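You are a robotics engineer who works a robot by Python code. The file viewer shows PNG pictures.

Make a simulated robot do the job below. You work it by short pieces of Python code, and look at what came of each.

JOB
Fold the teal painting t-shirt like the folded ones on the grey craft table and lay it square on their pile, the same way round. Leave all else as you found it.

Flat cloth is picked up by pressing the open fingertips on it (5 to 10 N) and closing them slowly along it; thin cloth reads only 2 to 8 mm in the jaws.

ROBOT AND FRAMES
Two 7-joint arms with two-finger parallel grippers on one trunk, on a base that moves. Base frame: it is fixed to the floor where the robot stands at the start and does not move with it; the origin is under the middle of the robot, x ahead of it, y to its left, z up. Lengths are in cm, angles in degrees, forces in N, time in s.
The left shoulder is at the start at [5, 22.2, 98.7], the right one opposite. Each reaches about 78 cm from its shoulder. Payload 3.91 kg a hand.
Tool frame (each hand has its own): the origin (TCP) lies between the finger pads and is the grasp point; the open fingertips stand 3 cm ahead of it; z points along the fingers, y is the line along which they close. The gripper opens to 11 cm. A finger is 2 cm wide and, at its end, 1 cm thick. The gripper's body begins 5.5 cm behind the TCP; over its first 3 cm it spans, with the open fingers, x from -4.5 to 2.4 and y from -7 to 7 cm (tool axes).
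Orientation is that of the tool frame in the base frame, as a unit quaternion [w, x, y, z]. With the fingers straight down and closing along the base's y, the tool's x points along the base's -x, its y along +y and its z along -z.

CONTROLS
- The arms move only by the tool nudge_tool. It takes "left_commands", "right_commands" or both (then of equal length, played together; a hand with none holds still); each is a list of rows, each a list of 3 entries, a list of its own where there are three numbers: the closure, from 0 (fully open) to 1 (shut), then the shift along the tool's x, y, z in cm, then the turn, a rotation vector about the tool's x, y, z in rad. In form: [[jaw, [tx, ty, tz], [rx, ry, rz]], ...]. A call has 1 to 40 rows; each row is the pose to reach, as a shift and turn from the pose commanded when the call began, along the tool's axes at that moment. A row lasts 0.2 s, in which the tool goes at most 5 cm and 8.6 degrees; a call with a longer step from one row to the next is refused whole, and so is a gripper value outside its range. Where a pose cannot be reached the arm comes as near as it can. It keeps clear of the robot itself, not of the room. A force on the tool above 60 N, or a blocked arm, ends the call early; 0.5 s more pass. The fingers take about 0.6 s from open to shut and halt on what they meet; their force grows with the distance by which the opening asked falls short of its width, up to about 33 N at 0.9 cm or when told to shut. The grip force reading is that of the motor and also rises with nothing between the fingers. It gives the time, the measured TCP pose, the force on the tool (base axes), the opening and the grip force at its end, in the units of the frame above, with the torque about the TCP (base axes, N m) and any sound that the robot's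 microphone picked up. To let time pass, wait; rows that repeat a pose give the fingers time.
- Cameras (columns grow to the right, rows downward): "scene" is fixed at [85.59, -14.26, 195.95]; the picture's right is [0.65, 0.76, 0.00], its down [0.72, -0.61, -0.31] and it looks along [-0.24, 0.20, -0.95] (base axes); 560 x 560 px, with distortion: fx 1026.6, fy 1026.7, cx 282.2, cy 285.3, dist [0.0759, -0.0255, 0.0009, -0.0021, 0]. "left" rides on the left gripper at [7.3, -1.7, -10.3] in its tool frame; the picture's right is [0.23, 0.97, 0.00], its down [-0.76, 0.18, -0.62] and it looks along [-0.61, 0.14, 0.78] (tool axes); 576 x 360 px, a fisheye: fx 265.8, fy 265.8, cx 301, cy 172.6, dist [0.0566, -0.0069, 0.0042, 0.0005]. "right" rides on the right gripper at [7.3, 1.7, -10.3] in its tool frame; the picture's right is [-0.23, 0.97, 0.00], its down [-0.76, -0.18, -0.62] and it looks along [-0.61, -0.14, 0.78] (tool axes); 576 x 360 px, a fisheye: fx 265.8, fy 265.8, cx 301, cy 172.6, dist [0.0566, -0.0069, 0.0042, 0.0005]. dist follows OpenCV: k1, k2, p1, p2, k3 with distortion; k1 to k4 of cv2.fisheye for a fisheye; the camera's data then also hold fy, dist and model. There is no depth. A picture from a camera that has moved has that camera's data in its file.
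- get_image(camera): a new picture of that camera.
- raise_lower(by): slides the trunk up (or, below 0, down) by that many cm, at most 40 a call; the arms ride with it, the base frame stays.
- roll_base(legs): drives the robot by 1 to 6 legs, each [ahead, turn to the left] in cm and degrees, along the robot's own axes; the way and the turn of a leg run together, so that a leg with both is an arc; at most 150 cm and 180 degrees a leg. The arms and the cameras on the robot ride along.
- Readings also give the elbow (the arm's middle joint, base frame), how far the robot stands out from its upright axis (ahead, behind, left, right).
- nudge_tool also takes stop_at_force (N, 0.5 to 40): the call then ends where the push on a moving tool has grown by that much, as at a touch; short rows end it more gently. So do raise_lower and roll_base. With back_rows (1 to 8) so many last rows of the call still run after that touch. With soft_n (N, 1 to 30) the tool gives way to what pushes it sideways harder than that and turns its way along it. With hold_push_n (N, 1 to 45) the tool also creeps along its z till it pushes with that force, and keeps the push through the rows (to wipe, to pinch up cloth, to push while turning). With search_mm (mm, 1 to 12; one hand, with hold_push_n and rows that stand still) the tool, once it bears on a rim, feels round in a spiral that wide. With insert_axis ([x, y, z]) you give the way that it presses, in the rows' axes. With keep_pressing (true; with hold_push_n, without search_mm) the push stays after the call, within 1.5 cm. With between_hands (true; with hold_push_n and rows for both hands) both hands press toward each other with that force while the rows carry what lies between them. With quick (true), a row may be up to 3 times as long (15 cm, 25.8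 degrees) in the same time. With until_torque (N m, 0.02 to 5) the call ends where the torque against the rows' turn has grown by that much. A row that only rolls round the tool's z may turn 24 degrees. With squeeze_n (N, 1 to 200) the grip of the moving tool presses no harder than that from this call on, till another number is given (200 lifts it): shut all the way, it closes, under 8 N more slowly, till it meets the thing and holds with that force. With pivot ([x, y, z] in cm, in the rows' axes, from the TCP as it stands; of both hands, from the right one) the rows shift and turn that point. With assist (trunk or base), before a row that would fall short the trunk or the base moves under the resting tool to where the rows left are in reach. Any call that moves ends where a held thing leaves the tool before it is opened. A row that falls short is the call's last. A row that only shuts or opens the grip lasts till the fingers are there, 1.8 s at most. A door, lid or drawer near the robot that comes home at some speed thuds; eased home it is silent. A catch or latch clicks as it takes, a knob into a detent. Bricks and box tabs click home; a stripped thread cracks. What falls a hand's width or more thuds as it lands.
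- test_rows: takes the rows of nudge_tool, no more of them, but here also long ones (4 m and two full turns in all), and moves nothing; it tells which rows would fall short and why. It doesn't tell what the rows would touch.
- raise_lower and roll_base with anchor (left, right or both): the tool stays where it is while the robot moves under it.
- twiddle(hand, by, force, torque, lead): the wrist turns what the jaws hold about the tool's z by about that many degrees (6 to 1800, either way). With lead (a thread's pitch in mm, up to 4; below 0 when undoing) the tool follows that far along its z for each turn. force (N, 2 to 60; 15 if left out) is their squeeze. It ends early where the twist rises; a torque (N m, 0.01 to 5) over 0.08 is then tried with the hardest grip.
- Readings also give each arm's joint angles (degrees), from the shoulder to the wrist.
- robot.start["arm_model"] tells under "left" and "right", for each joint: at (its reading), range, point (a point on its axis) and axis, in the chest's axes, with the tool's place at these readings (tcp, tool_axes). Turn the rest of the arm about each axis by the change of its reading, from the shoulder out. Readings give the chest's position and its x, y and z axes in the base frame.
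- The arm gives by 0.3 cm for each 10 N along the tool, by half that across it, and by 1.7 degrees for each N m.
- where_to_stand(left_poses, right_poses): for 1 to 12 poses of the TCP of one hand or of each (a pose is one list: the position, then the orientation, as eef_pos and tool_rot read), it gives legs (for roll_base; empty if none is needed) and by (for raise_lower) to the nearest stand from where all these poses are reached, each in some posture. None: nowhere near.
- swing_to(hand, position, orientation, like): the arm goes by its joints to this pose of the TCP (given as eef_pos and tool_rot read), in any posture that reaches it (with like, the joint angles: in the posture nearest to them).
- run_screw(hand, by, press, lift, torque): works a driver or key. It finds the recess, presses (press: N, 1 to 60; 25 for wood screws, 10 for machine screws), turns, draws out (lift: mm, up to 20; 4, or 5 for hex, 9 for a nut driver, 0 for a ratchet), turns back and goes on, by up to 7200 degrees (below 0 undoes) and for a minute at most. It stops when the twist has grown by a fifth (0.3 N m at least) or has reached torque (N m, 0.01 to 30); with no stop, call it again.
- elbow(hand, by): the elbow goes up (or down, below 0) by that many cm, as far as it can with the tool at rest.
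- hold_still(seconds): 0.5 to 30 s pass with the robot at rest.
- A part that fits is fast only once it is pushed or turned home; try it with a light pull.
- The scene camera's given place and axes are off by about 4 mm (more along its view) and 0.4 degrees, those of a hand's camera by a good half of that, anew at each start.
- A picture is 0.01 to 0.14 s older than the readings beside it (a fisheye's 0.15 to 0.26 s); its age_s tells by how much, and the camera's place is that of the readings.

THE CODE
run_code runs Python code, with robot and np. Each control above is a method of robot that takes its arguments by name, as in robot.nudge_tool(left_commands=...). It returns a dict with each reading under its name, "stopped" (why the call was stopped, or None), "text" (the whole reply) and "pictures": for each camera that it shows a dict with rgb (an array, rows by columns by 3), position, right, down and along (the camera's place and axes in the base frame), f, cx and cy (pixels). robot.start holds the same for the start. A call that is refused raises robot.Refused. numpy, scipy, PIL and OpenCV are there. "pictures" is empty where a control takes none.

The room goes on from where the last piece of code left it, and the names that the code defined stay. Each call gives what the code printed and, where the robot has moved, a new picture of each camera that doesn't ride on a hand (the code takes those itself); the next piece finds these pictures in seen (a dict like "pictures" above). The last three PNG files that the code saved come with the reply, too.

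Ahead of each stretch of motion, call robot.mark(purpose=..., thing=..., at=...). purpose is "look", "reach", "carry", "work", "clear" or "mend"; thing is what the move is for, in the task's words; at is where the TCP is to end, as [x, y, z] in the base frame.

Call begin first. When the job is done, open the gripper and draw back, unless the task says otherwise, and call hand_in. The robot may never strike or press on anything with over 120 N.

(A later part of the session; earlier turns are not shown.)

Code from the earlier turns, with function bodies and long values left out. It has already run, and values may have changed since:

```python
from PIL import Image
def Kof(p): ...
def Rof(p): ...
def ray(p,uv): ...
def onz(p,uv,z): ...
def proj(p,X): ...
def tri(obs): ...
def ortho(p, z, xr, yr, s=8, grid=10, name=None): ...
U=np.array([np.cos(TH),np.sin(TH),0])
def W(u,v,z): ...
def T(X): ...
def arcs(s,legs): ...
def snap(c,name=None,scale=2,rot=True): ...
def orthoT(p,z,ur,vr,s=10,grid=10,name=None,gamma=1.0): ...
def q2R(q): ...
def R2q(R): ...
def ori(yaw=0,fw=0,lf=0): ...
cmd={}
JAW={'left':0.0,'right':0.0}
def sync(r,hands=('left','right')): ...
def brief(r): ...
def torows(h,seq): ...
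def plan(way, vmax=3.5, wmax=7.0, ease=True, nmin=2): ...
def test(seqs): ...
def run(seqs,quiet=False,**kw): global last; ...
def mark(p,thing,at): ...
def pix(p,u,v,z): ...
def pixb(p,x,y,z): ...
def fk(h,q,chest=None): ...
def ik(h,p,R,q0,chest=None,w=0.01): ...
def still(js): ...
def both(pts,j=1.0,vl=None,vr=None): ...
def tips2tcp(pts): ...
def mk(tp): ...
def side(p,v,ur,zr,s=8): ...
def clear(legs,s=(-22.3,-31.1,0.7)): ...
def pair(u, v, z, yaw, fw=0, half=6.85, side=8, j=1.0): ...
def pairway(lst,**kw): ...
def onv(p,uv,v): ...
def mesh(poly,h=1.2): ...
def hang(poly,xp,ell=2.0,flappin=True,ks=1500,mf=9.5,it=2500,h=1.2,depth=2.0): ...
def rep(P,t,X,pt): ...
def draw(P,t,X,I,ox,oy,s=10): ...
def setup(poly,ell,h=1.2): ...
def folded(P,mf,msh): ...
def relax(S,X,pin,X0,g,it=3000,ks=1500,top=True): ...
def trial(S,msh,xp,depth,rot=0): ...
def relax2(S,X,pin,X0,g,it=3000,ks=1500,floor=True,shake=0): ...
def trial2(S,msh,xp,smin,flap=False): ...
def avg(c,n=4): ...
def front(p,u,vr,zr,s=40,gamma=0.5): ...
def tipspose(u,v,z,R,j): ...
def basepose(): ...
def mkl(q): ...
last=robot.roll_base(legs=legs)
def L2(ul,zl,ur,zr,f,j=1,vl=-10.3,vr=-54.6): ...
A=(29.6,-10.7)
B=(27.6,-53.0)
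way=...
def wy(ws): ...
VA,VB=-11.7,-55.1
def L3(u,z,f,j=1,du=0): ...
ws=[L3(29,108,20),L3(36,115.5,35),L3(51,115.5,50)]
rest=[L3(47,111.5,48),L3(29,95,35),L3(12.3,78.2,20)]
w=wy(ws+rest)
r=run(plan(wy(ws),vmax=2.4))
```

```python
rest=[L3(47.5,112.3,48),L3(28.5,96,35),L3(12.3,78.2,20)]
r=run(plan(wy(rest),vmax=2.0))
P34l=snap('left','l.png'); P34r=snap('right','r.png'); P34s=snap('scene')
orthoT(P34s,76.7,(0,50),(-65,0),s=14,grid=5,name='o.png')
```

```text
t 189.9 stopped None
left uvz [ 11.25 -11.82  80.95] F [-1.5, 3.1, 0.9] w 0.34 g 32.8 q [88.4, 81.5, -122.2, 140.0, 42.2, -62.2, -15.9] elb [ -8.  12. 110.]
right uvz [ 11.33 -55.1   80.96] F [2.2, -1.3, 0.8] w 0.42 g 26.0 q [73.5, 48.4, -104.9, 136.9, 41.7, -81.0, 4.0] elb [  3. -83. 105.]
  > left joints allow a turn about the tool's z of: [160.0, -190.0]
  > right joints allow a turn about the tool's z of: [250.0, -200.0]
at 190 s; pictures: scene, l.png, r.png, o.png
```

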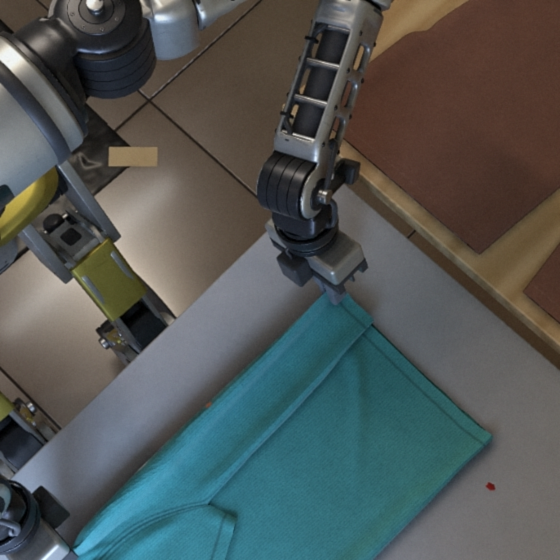

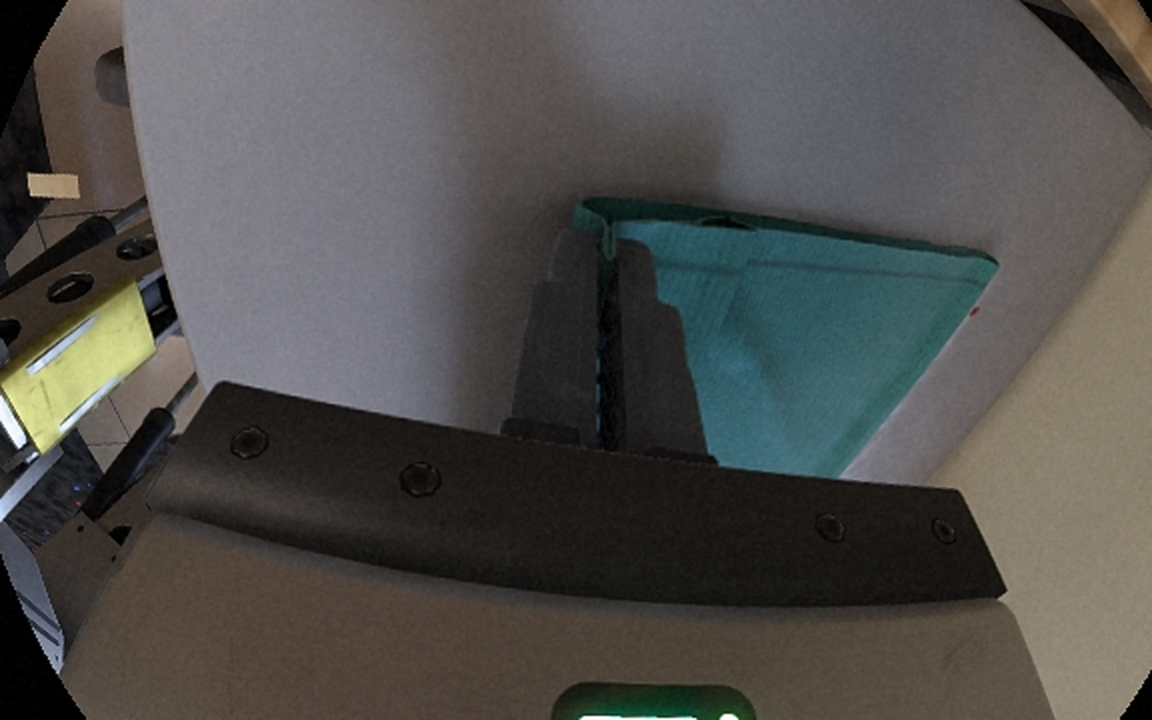

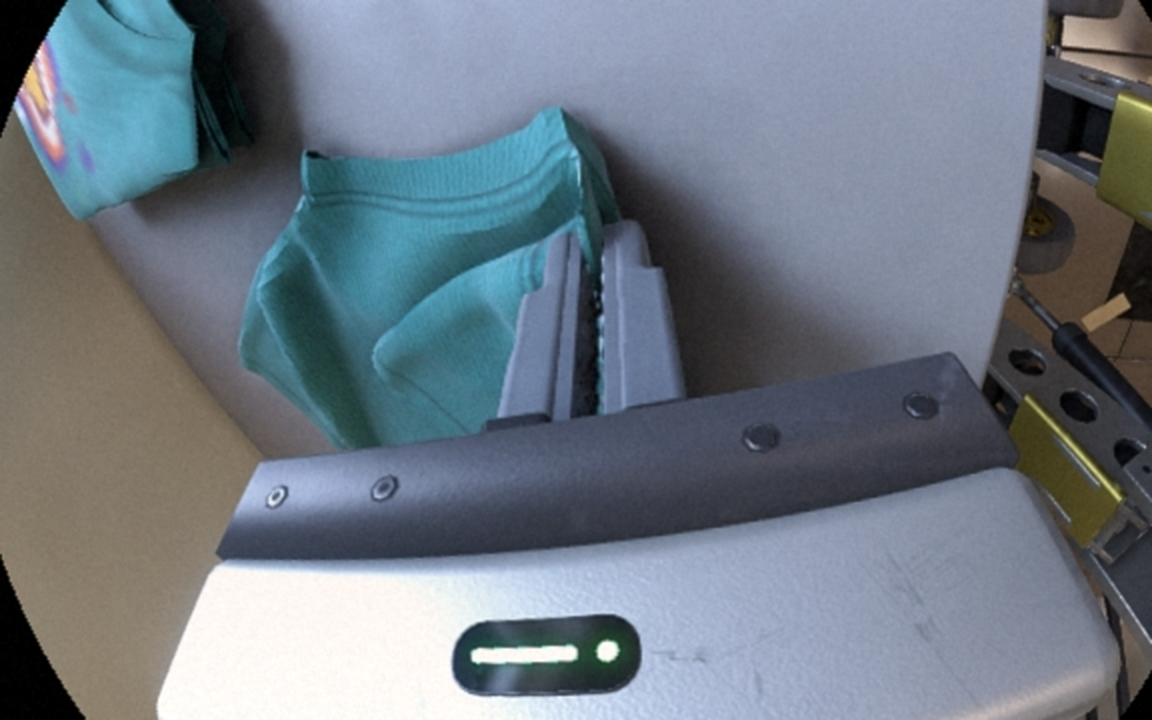

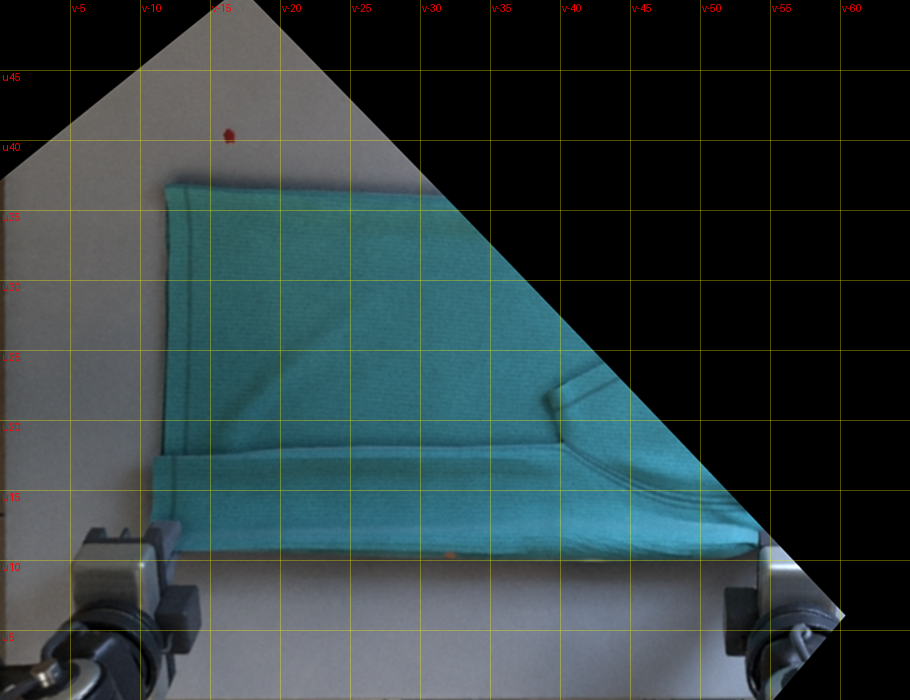

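```python
JO=0.66
s1={h:[(cmd[h][0],cmd[h][1],JO)] for h in ('left','right')}; JAW['left']=JAW['right']=JO
way=wy([L3(11.2,78.6,11,JO),L3(9.6,80.0,-2,JO),L3(9.8,84,-8,JO)])
way['left'].append(tipspose(30,-12.5,91,ori(-90,0),0.55)); way['right'].append(tipspose(32,-51,93,ori(90,5),0.55))
sq=plan(way,vmax=2.8,wmax=6); sq={h:s1[h]+sq[h] for h in sq}
r=robot.test_rows(**{h+'_commands':torows(h,s) for h,s in sq.items()}); print(r['text'])
assert 'every row is in reach' in r['text']
mark('clear','teal painting t-shirt',sq['left'][-1][0])
r=run(sq)
P35l=snap('left'); P35r=snap('right','r.png'); P35s=snap('scene')
orthoT(P35s,76.7,(0,50),(-65,0),s=14,grid=5,name='o.png')
a=orthoT(P35l,76.6,(0,50),(-30,0),s=16,grid=5,gamma=0.7); b=orthoT(P35r,76.7,(0,50),(-65,-25),s=16,grid=5,gamma=0.7)
I=Image.new('RGB',(1120,800)); I.paste(a,(0,0)); I.paste(b,(480,0)); I.save('o2.png')
```

```text
every row is in reach
t 194.2 stopped None
left uvz [ 29.99 -12.53  93.94] F [-1.7, 2.2, -0.1] w 4.85 g 0.1 q [103.3, 49.7, -106.3, 87.3, 99.0, -84.5, -52.3] elb [  6.   4. 115.]
right uvz [ 31.75 -51.04  95.97] F [0.2, -0.7, 0.1] w 4.86 g 0.0 q [93.3, 24.1, -88.1, 79.4, 88.1, -90.7, -36.6] elb [ 11. -73. 113.]
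  > left joints allow a turn about the tool's z of: [120.0, -230.0]
  > right joints allow a turn about the tool's z of: [210.0, -130.0]
at 194 s; pictures: scene, r.png, o.png, o2.png
```

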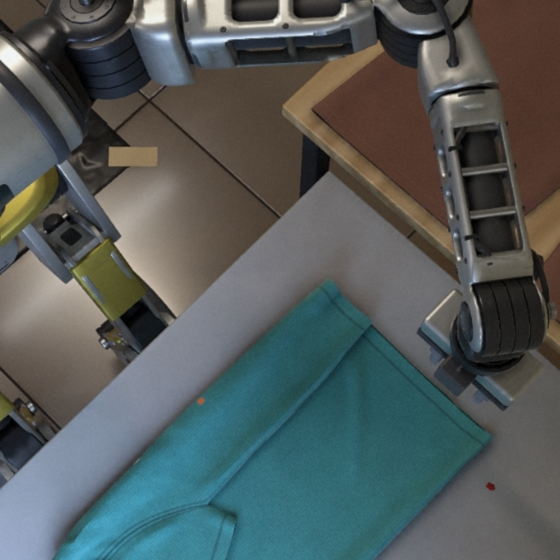

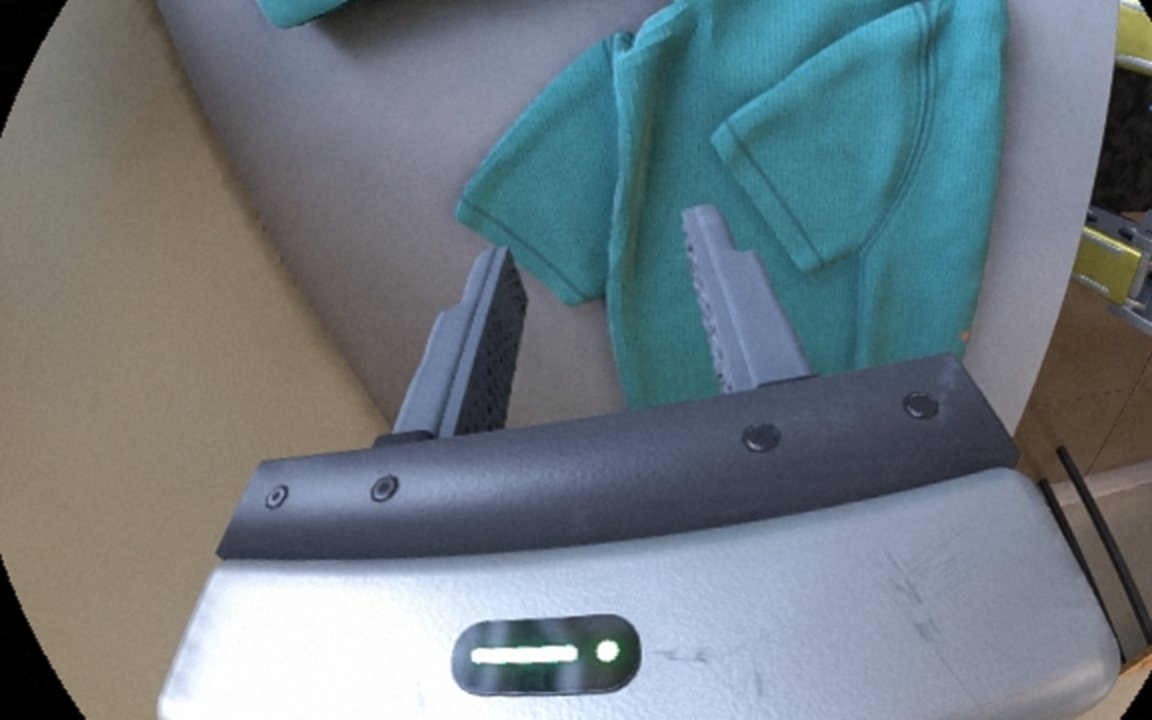

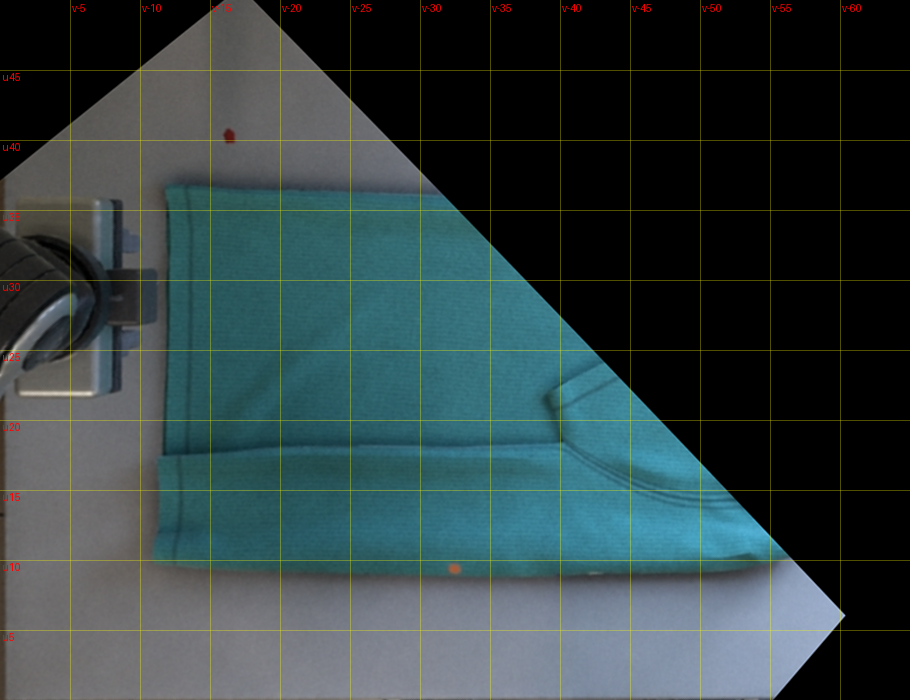

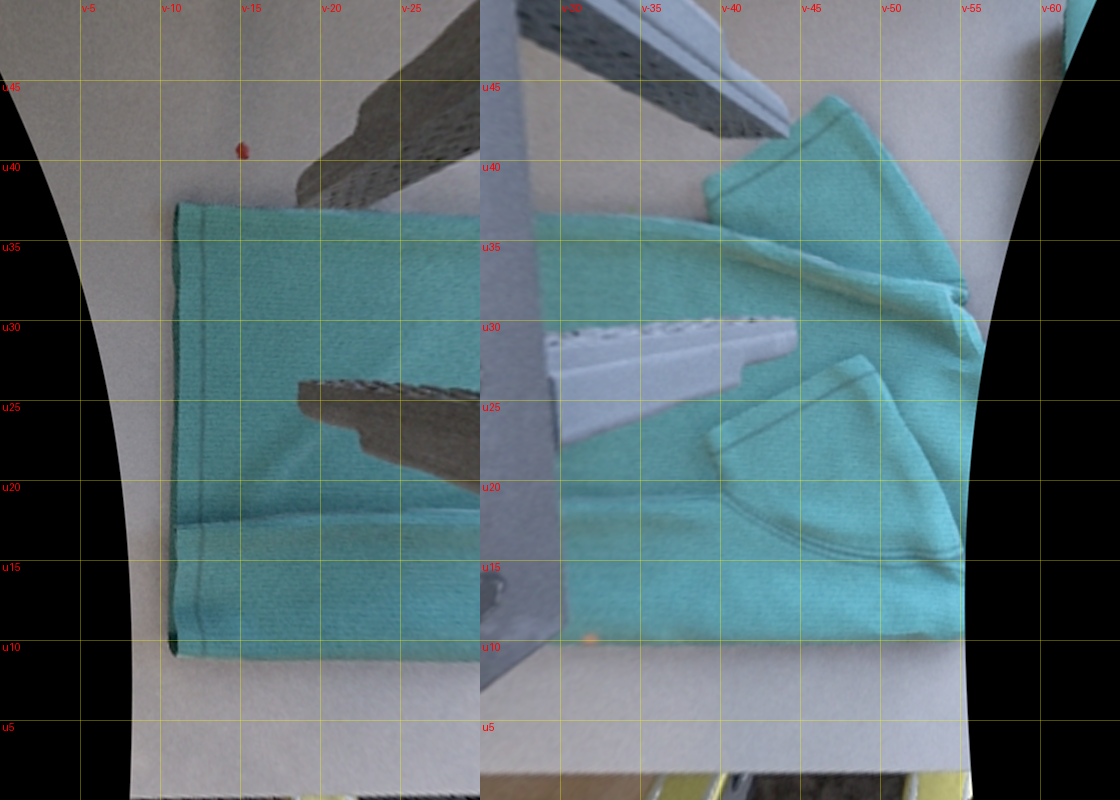

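```python
JL=1-3.7/11; JR=1-4.5/11
Rs=ori(180,25)
way={'left':[tipspose(35.2,-13,82,ori(-90),JL),tipspose(35.2,-13,77.2,ori(-90),JL)],'right':[tipspose(38.5,-45.9,81.5,Rs,JR),tipspose(40.0,-45.7,77.6,Rs,JR)]}
sq=plan(way,vmax=3)
fol={'left':[tipspose(33,-13,80.5,ori(-90,10),1),tipspose(28.5,-13,82.3,ori(-90,25),1),tipspose(23.6,-13,78,ori(-90,42),1)],
     'right':[tipspose(37,-46,85,ori(180,30),1),tipspose(29.5,-46.5,91,ori(180,40),1),tipspose(17,-46.7,78.6,ori(180,55),1)]}
r=robot.test_rows(**{h+'_commands':torows(h,way[h]+fol[h]) for h in way}); print(r['text'])
assert 'every row is in reach' in r['text']
mark('reach','teal painting t-shirt',way['right'][-1][0])
r=run(sq)
P36l=snap('left','l.png'); P36r=snap('right','r.png')
a=orthoT(P36l,76.5,(20,50),(-25,0),s=22,grid=5,gamma=0.7); b=orthoT(P36r,76.5,(20,50),(-65,-30),s=22,grid=5,gamma=0.7)
I=Image.new('RGB',(1320,660)); I.paste(a,(0,0)); I.paste(b,(550,0)); I.save('o2.png')
```

```text
every row is in reach
t 198.3 stopped None
left uvz [ 35.21 -13.11  80.14] F [-0.8, 1.2, 0.0] w 3.64 g 0.0 q [86.8, 36.9, -109.9, 64.8, 97.2, -68.9, -61.1] elb [ 11.  -2. 109.]
right uvz [ 38.8  -45.78  80.33] F [0.8, 2.1, 0.6] w 4.57 g 0.2 q [81.1, 11.3, -103.5, 65.4, 64.6, -59.2, -116.5] elb [ 13. -67. 106.]
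  > left joints allow a turn about the tool's z of: [110.0, -230.0]
  > right joints allow a turn about the tool's z of: [340.0, -60.0]
at 198 s; pictures: scene, l.png, r.png, o2.png
```

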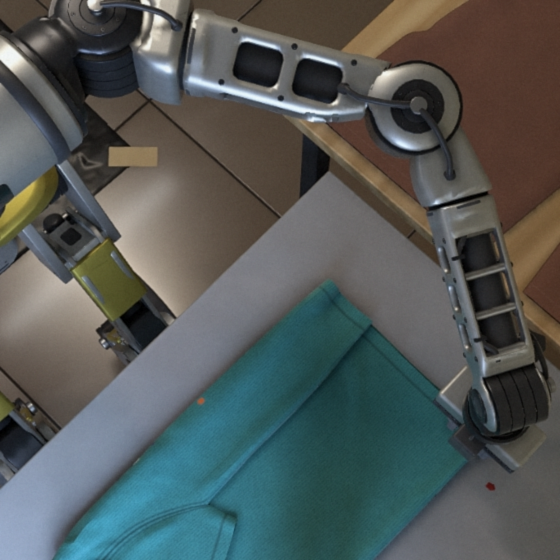

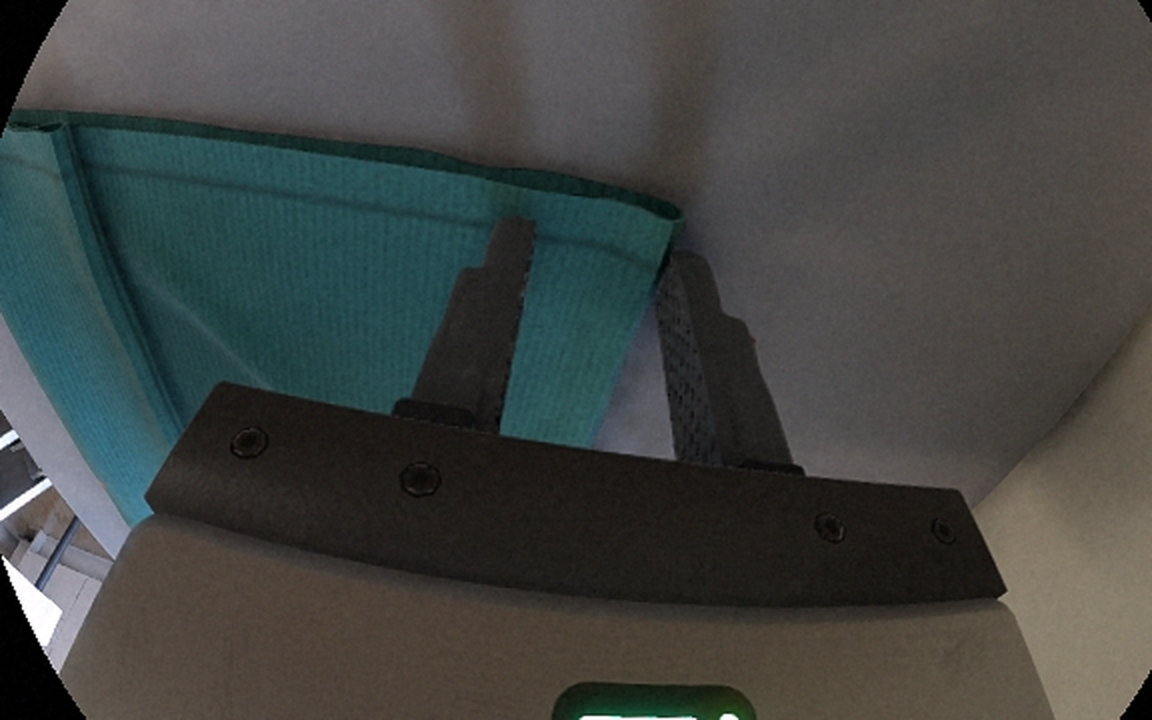

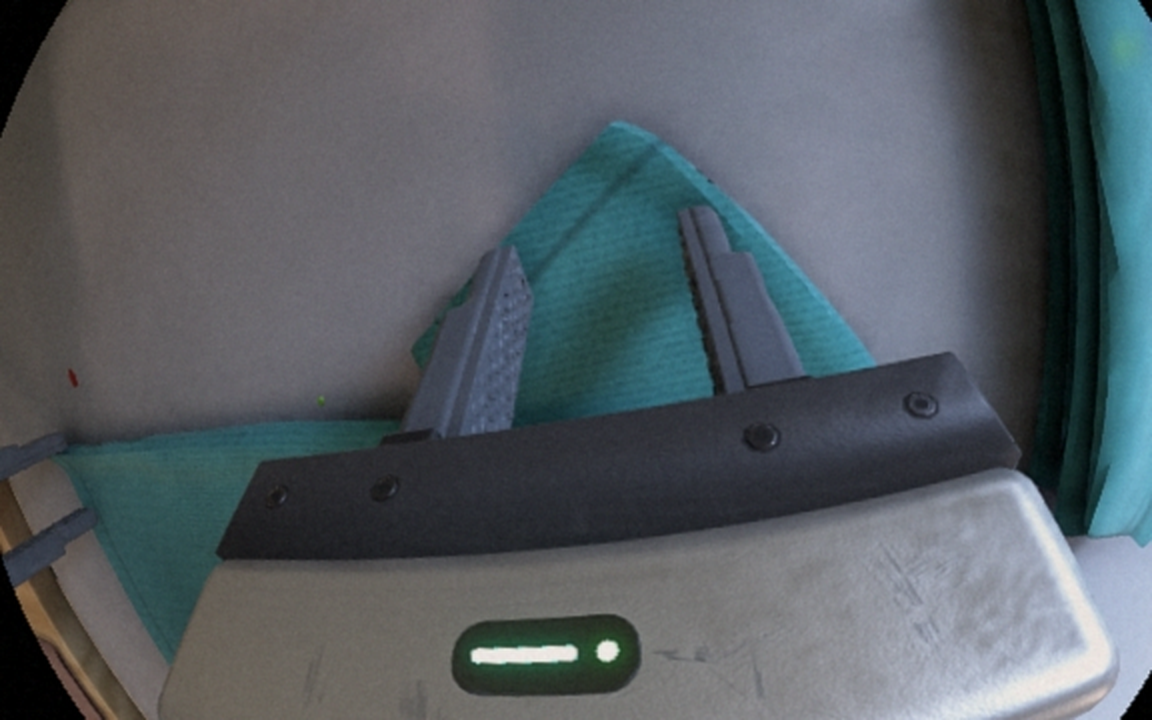

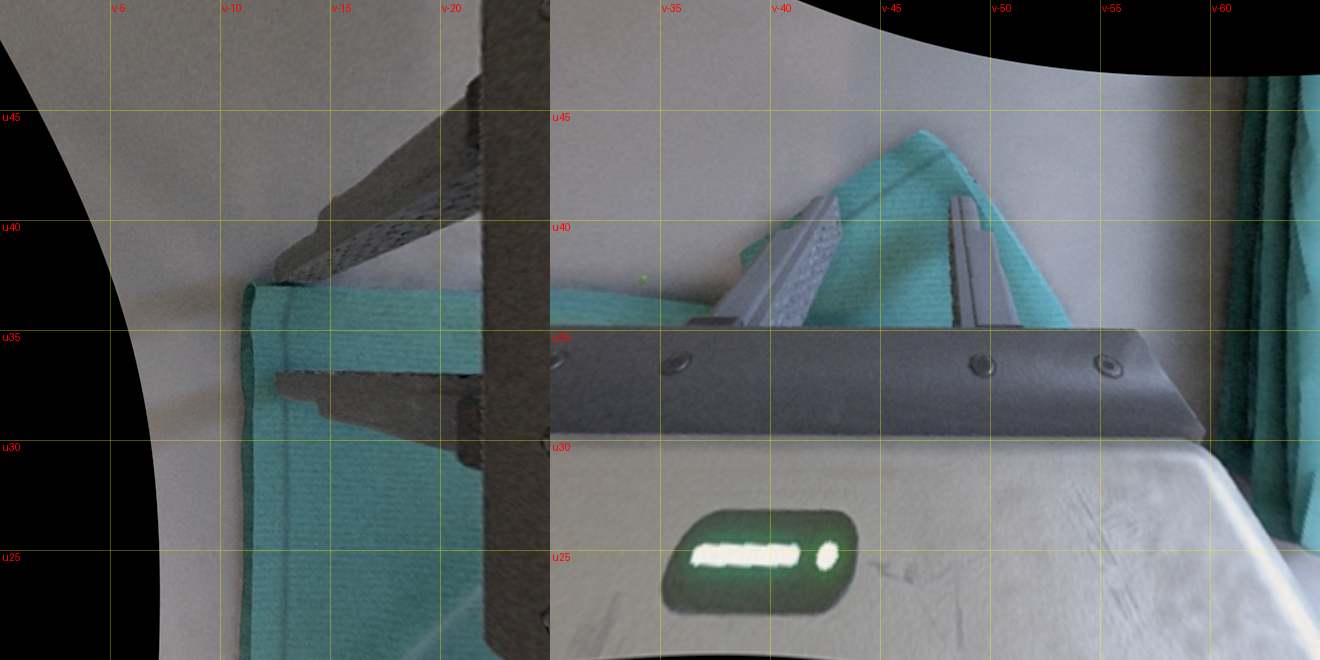

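```python
import inspect
print(JAW); print(brief(last))
print(fol if 'fol' in globals() else None)
```

```text
{'left': np.float64(0.6636363636363636), 'right': np.float64(0.5909090909090908)}
t 198.3 stopped None
left uvz [ 35.21 -13.11  80.14] F [-0.8, 1.2, 0.0] w 3.64 g 0.0 q [86.8, 36.9, -109.9, 64.8, 97.2, -68.9, -61.1] elb [ 11.  -2. 109.]
right uvz [ 38.8  -45.78  80.33] F [0.8, 2.1, 0.6] w 4.57 g 0.2 q [81.1, 11.3, -103.5, 65.4, 64.6, -59.2, -116.5] elb [ 13. -67. 106.]
  > left joints allow a turn about the tool's z of: [110.0, -230.0]
  > right joints allow a turn about the tool's z of: [340.0, -60.0]
None
{'left': [(array([81.5096218 , 16.09008925, 83.45442326]), Rotation.from_matrix(array([[-0.09931975,  0.97993844,  0.17278959],
                            [ 0.99505557,  0.09781086,  0.01724669],
                            [ 0.        ,  0.17364818, -0.98480775]])), 1), (array([76.28865452, 15.56896744, 85.01892336]), Rotation.from_matrix(array([[-9.93197497e-02,  9.01826612e-01,  4.20528655e-01],
                            [ 9.95055570e-01,  9.00142626e-02,  4.19743400e-02],
                            [-1.11022302e-16,  4.22618262e-01, -9.06307787e-01]])), 1), (array([70.67700179, 15.00885003, 80.22943448]), Rotation.from_matrix(array([[-9.93197497e-02,  7.39470398e-01,  6.65822137e-01],
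                            [ 9.95055570e-01,  7.38089581e-02,  6.64578844e-02],
                            [-1.66533454e-16,  6.69130606e-01, -7.43144825e-01]])), 1)], 'right': [(array([ 87.79318122, -16.4467051 ,  87.59807621]), Rotation.from_matrix(array([[ 8.61743402e-01,  9.93197497e-02,  4.97527785e-01],
                            [ 8.60134264e-02, -9.95055570e-01,  4.96598749e-02],
                            [ 5.00000000e-01, -6.93889390e-17, -8.66025404e-01]])), 1), (array([ 79.9536795 , -17.7316759 ,  93.29813333]), Rotation.from_matrix(array([[ 7.62256790e-01,  9.93197497e-02,  6.39609391e-01],
                            [ 7.60833424e-02, -9.95055570e-01,  6.38415045e-02],
                            [ 6.42787610e-01, -7.63278329e-17, -7.66044443e-01]])), 1), (array([ 67.00887159, -19.2247333 ,  80.32072931]), Rotation.from_matrix(array([[ 5.70740428e-01,  9.93197497e-02,  8.15101804e-01],
                            [ 5.69674681e-02, -9.95055570e-01,  8.13579760e-02],
                            [ 8.19152044e-01, -1.04083409e-16, -5.73576436e-01]])), 1)]}
at 198 s; pictures: none, as the robot has not moved
```

```python
ps=snap('scene'); Image.fromarray(ps['rgb']).resize((1120,1120),Image.LANCZOS).save('s.png')
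pl=snap('left','l.png'); pr=snap('right','r.png')
```

```text
at 198 s; pictures: s.png, l.png, r.png
```

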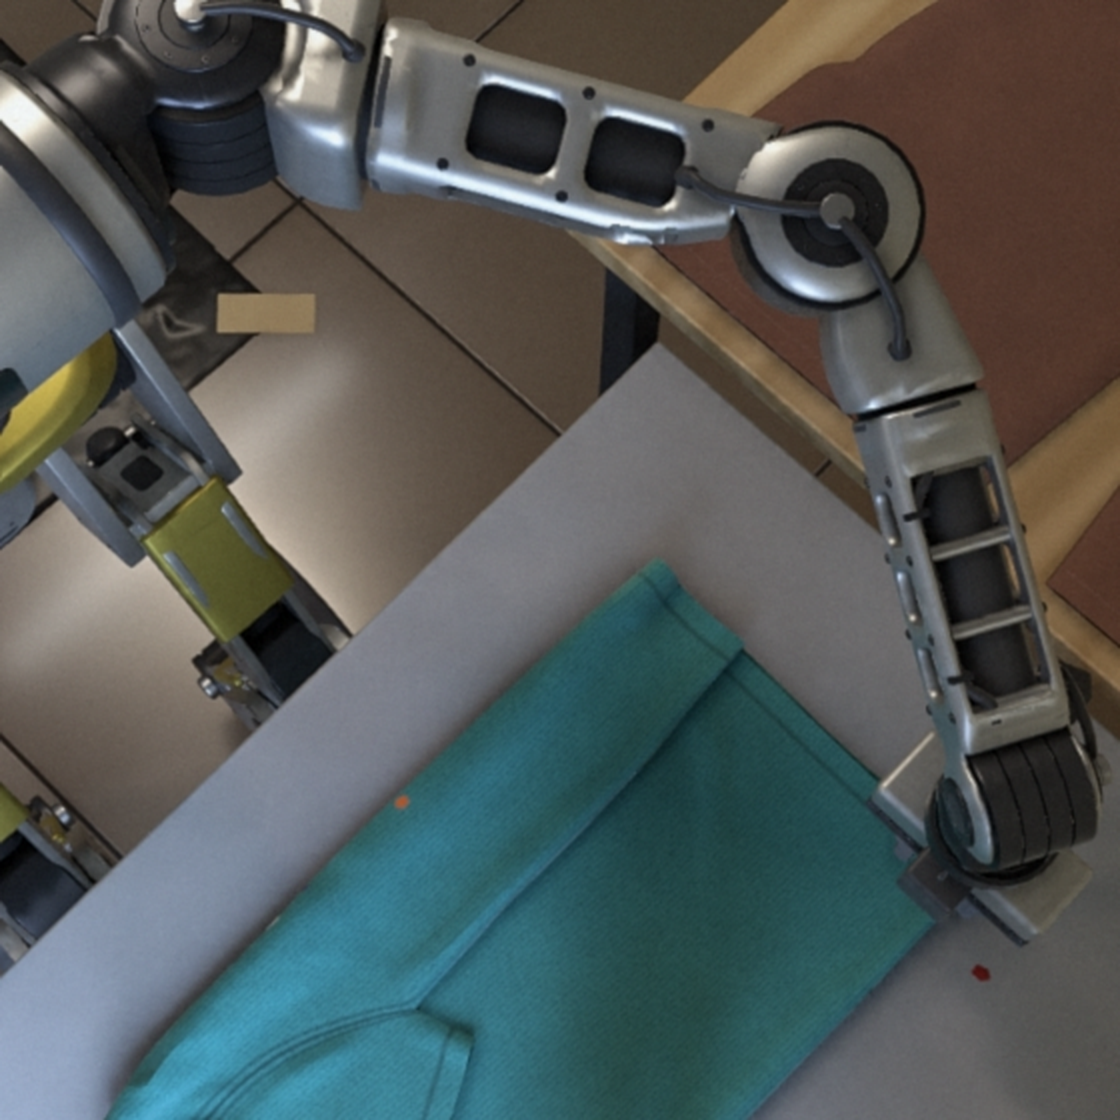

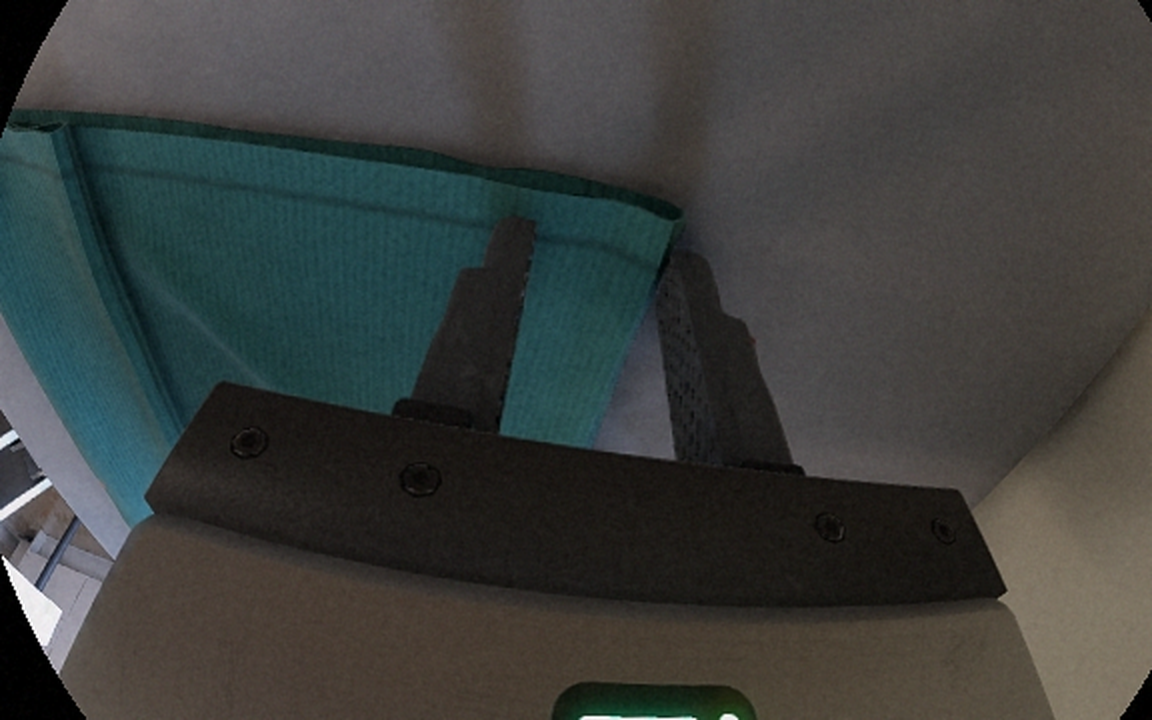

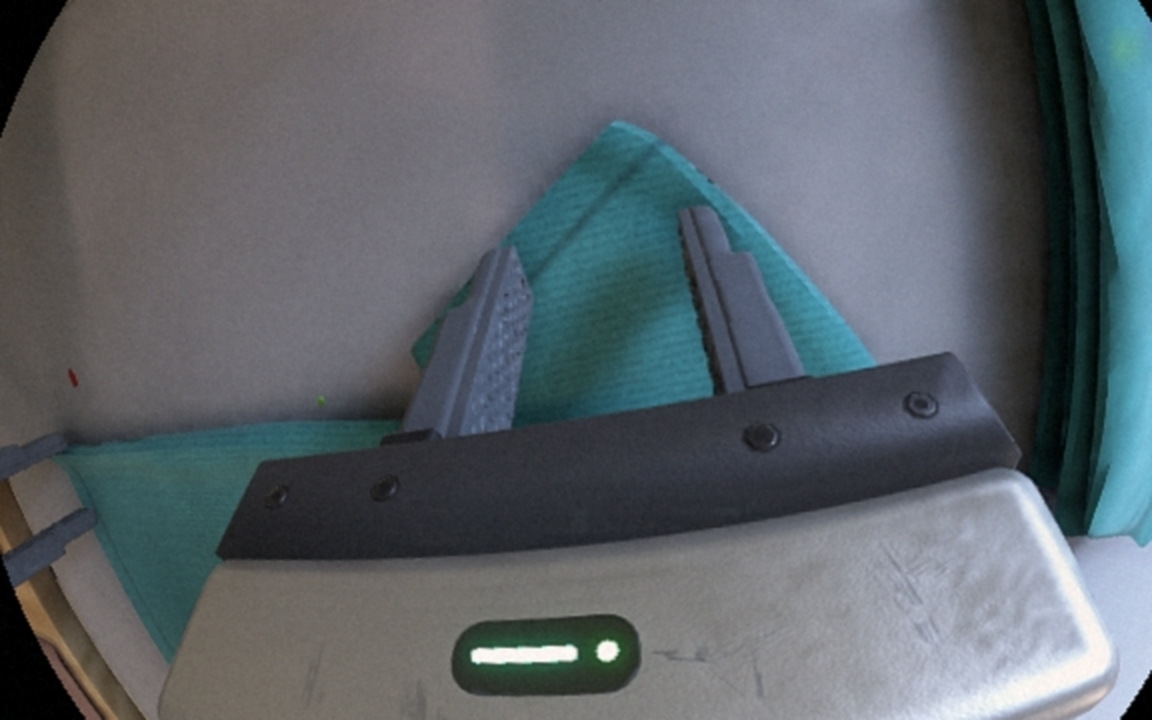

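```python
mark('reach','far side of the teal t-shirt',W(34.6,-13,79.2))
pL=cmd['left'][0]-0.6*U
seq={'left':[(pL,cmd['left'][1],JL)]*11,'right':[(cmd['right'][0],cmd['right'][1],JR)]*11}
r=run(seq,hold_push_n=8,keep_pressing=True)
def tips(h): return T(np.array(last[h+'_eef_pos'])+3*q2R(last[h+'_tool_rot']).apply([0,0,1])).round(2)
print(tips('left'),tips('right'))
pl=snap('left','l.png'); pr=snap('right','r.png')
```

```text
t 200.7 stopped None
left uvz [ 34.58 -13.08  79.22] F [-1.4, 2.3, 7.8] w 3.64 g 0.4 q [85.7, 37.4, -110.0, 65.8, 96.4, -67.9, -60.3] elb [ 10.  -2. 109.]
right uvz [ 39.52 -45.72  79.32] F [-0.9, -0.1, 7.1] w 4.47 g 0.0 q [79.5, 9.7, -103.3, 61.1, 64.6, -57.6, -118.4] elb [ 13. -66. 105.]
  > left joints allow a turn about the tool's z of: [110.0, -230.0]
  > right joints allow a turn about the tool's z of: [340.0, -50.0]
[ 34.59 -13.08  76.22] [ 40.82 -45.72  76.61]
at 201 s; pictures: scene, l.png, r.png
```

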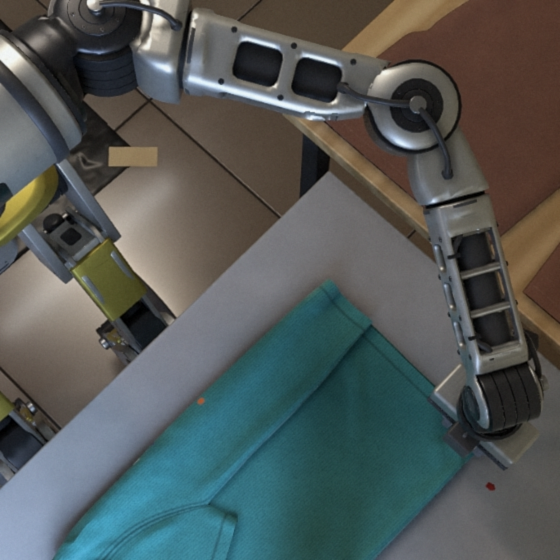

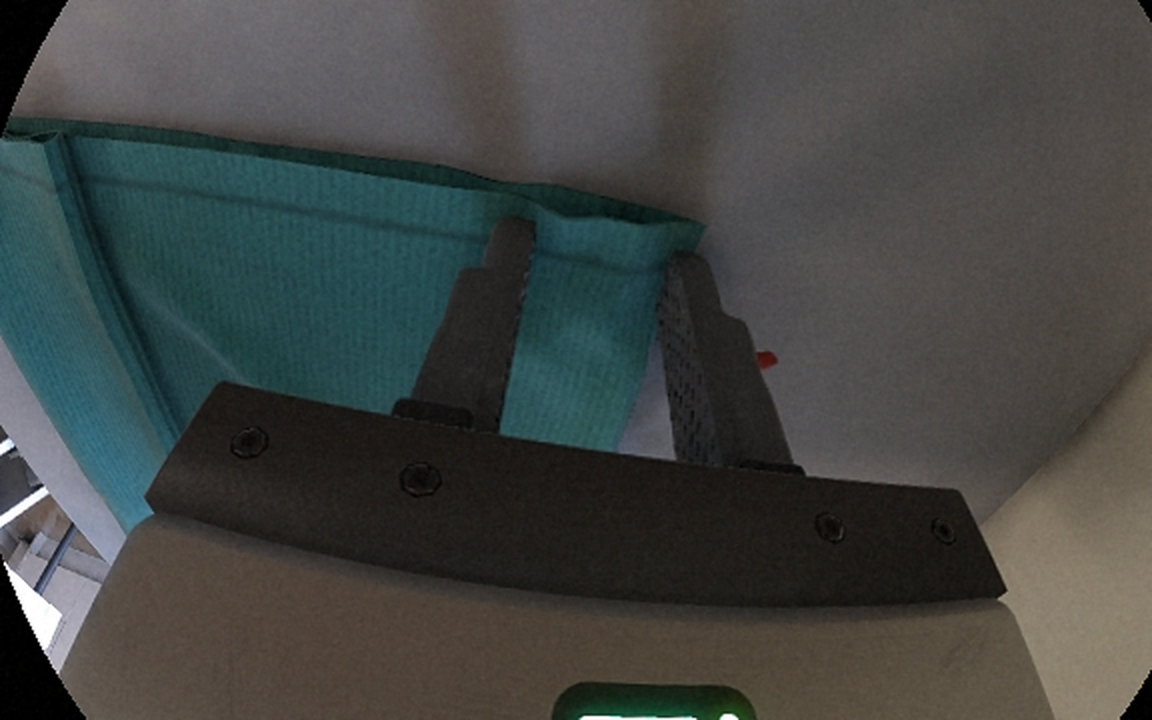

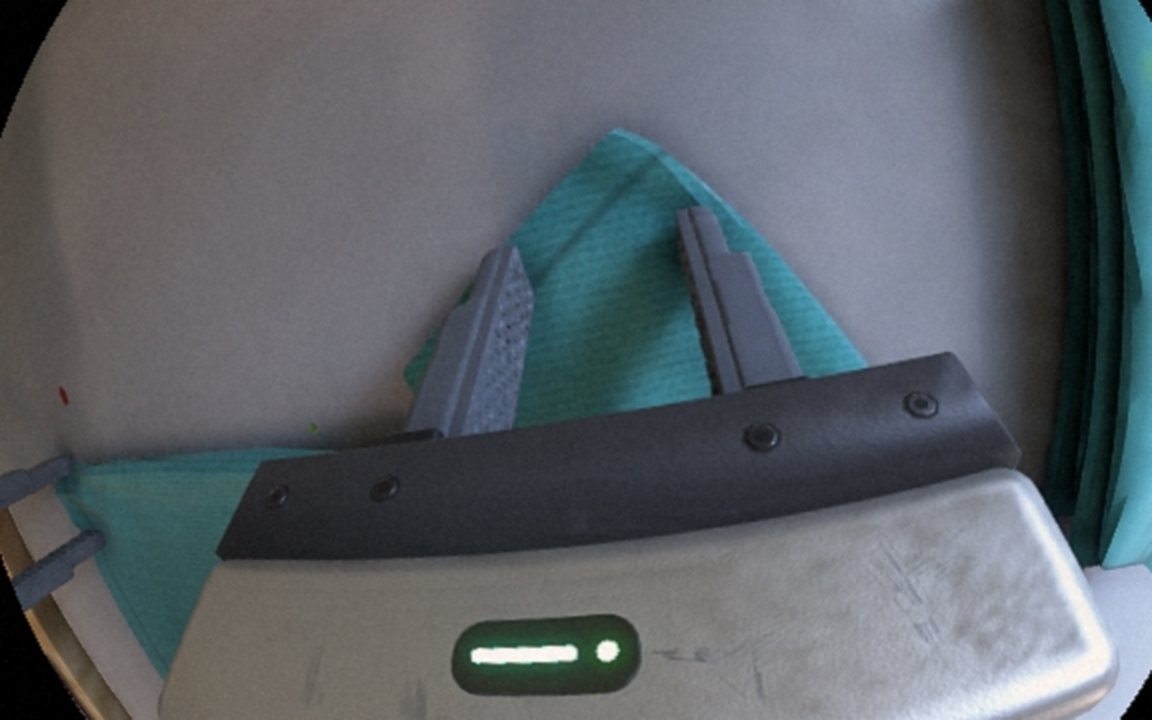

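```python
mark('work','far side of the teal t-shirt (pinch)',cmd['left'][0])
jl=[0.72,0.78,0.84,1,1,1,1]; jr=[0.68,0.76,0.84,1,1,1,1]
seq={'left':[(cmd['left'][0],cmd['left'][1],j) for j in jl],'right':[(cmd['right'][0],cmd['right'][1],j) for j in jr]}
r=run(seq,hold_push_n=8)
print(tips('left'),tips('right'))
pl=snap('left','l.png'); pr=snap('right','r.png')
```

```text
t 203.1 stopped None
left uvz [ 34.59 -13.11  79.22] F [0.6, 1.4, 8.4] w 0.36 g 21.3 q [85.5, 37.6, -109.7, 65.9, 96.4, -67.7, -60.3] elb [ 10.  -1. 109.]
right uvz [ 39.6  -45.69  79.31] F [0.1, 0.3, 8.9] w 0.41 g 32.7 q [79.5, 9.5, -103.3, 60.8, 64.5, -57.6, -118.8] elb [ 13. -66. 105.]
  > left joints allow a turn about the tool's z of: [110.0, -230.0]
  > right joints allow a turn about the tool's z of: [340.0, -50.0]
[ 34.61 -13.13  76.22] [ 40.89 -45.7   76.6 ]
at 203 s; pictures: scene, l.png, r.png
```

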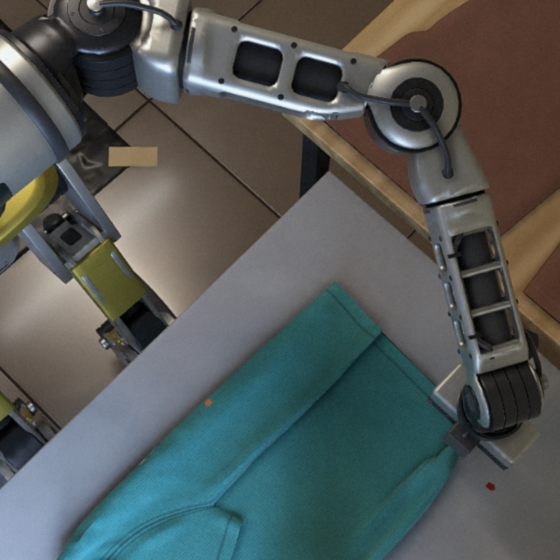

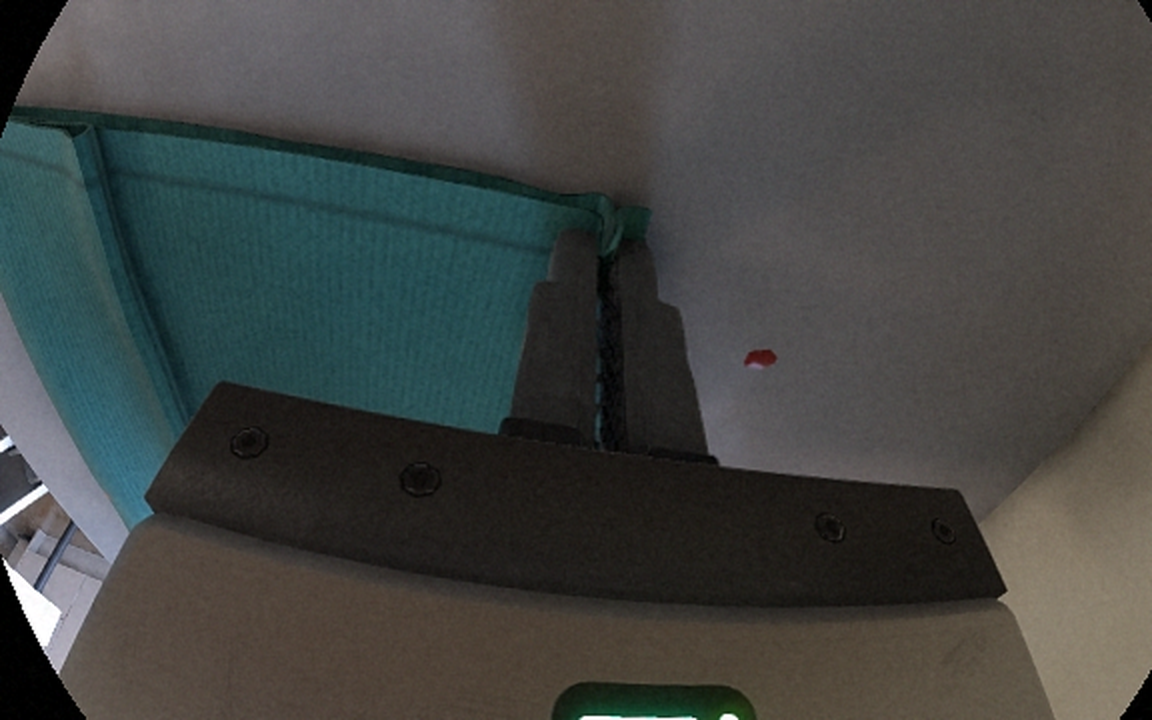

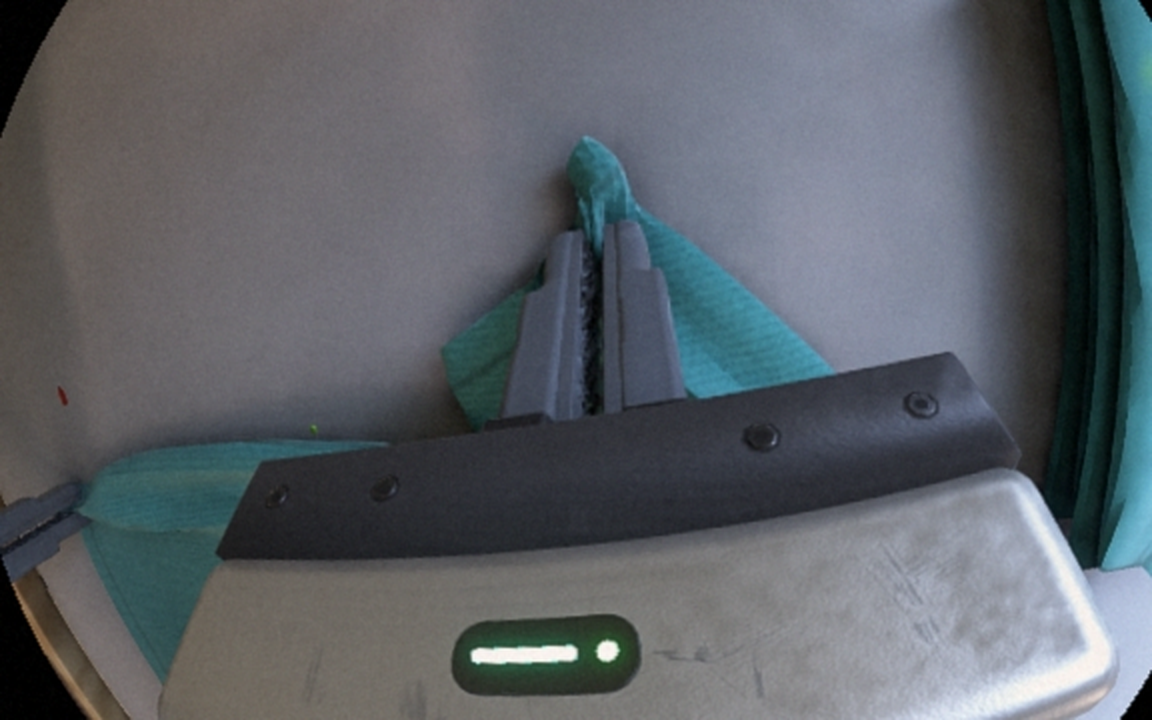

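```python
ps=avg('scene'); orthoT(ps,76.6,(0,46),(-50,-4),s=20,grid=5,name='o.png')
pl=avg('left'); orthoT(pl,76.5,(4,42),(-30,-4),s=24,grid=2,name='ol.png',gamma=0.7)
```

```text
at 203 s; pictures: o.png, ol.png
```

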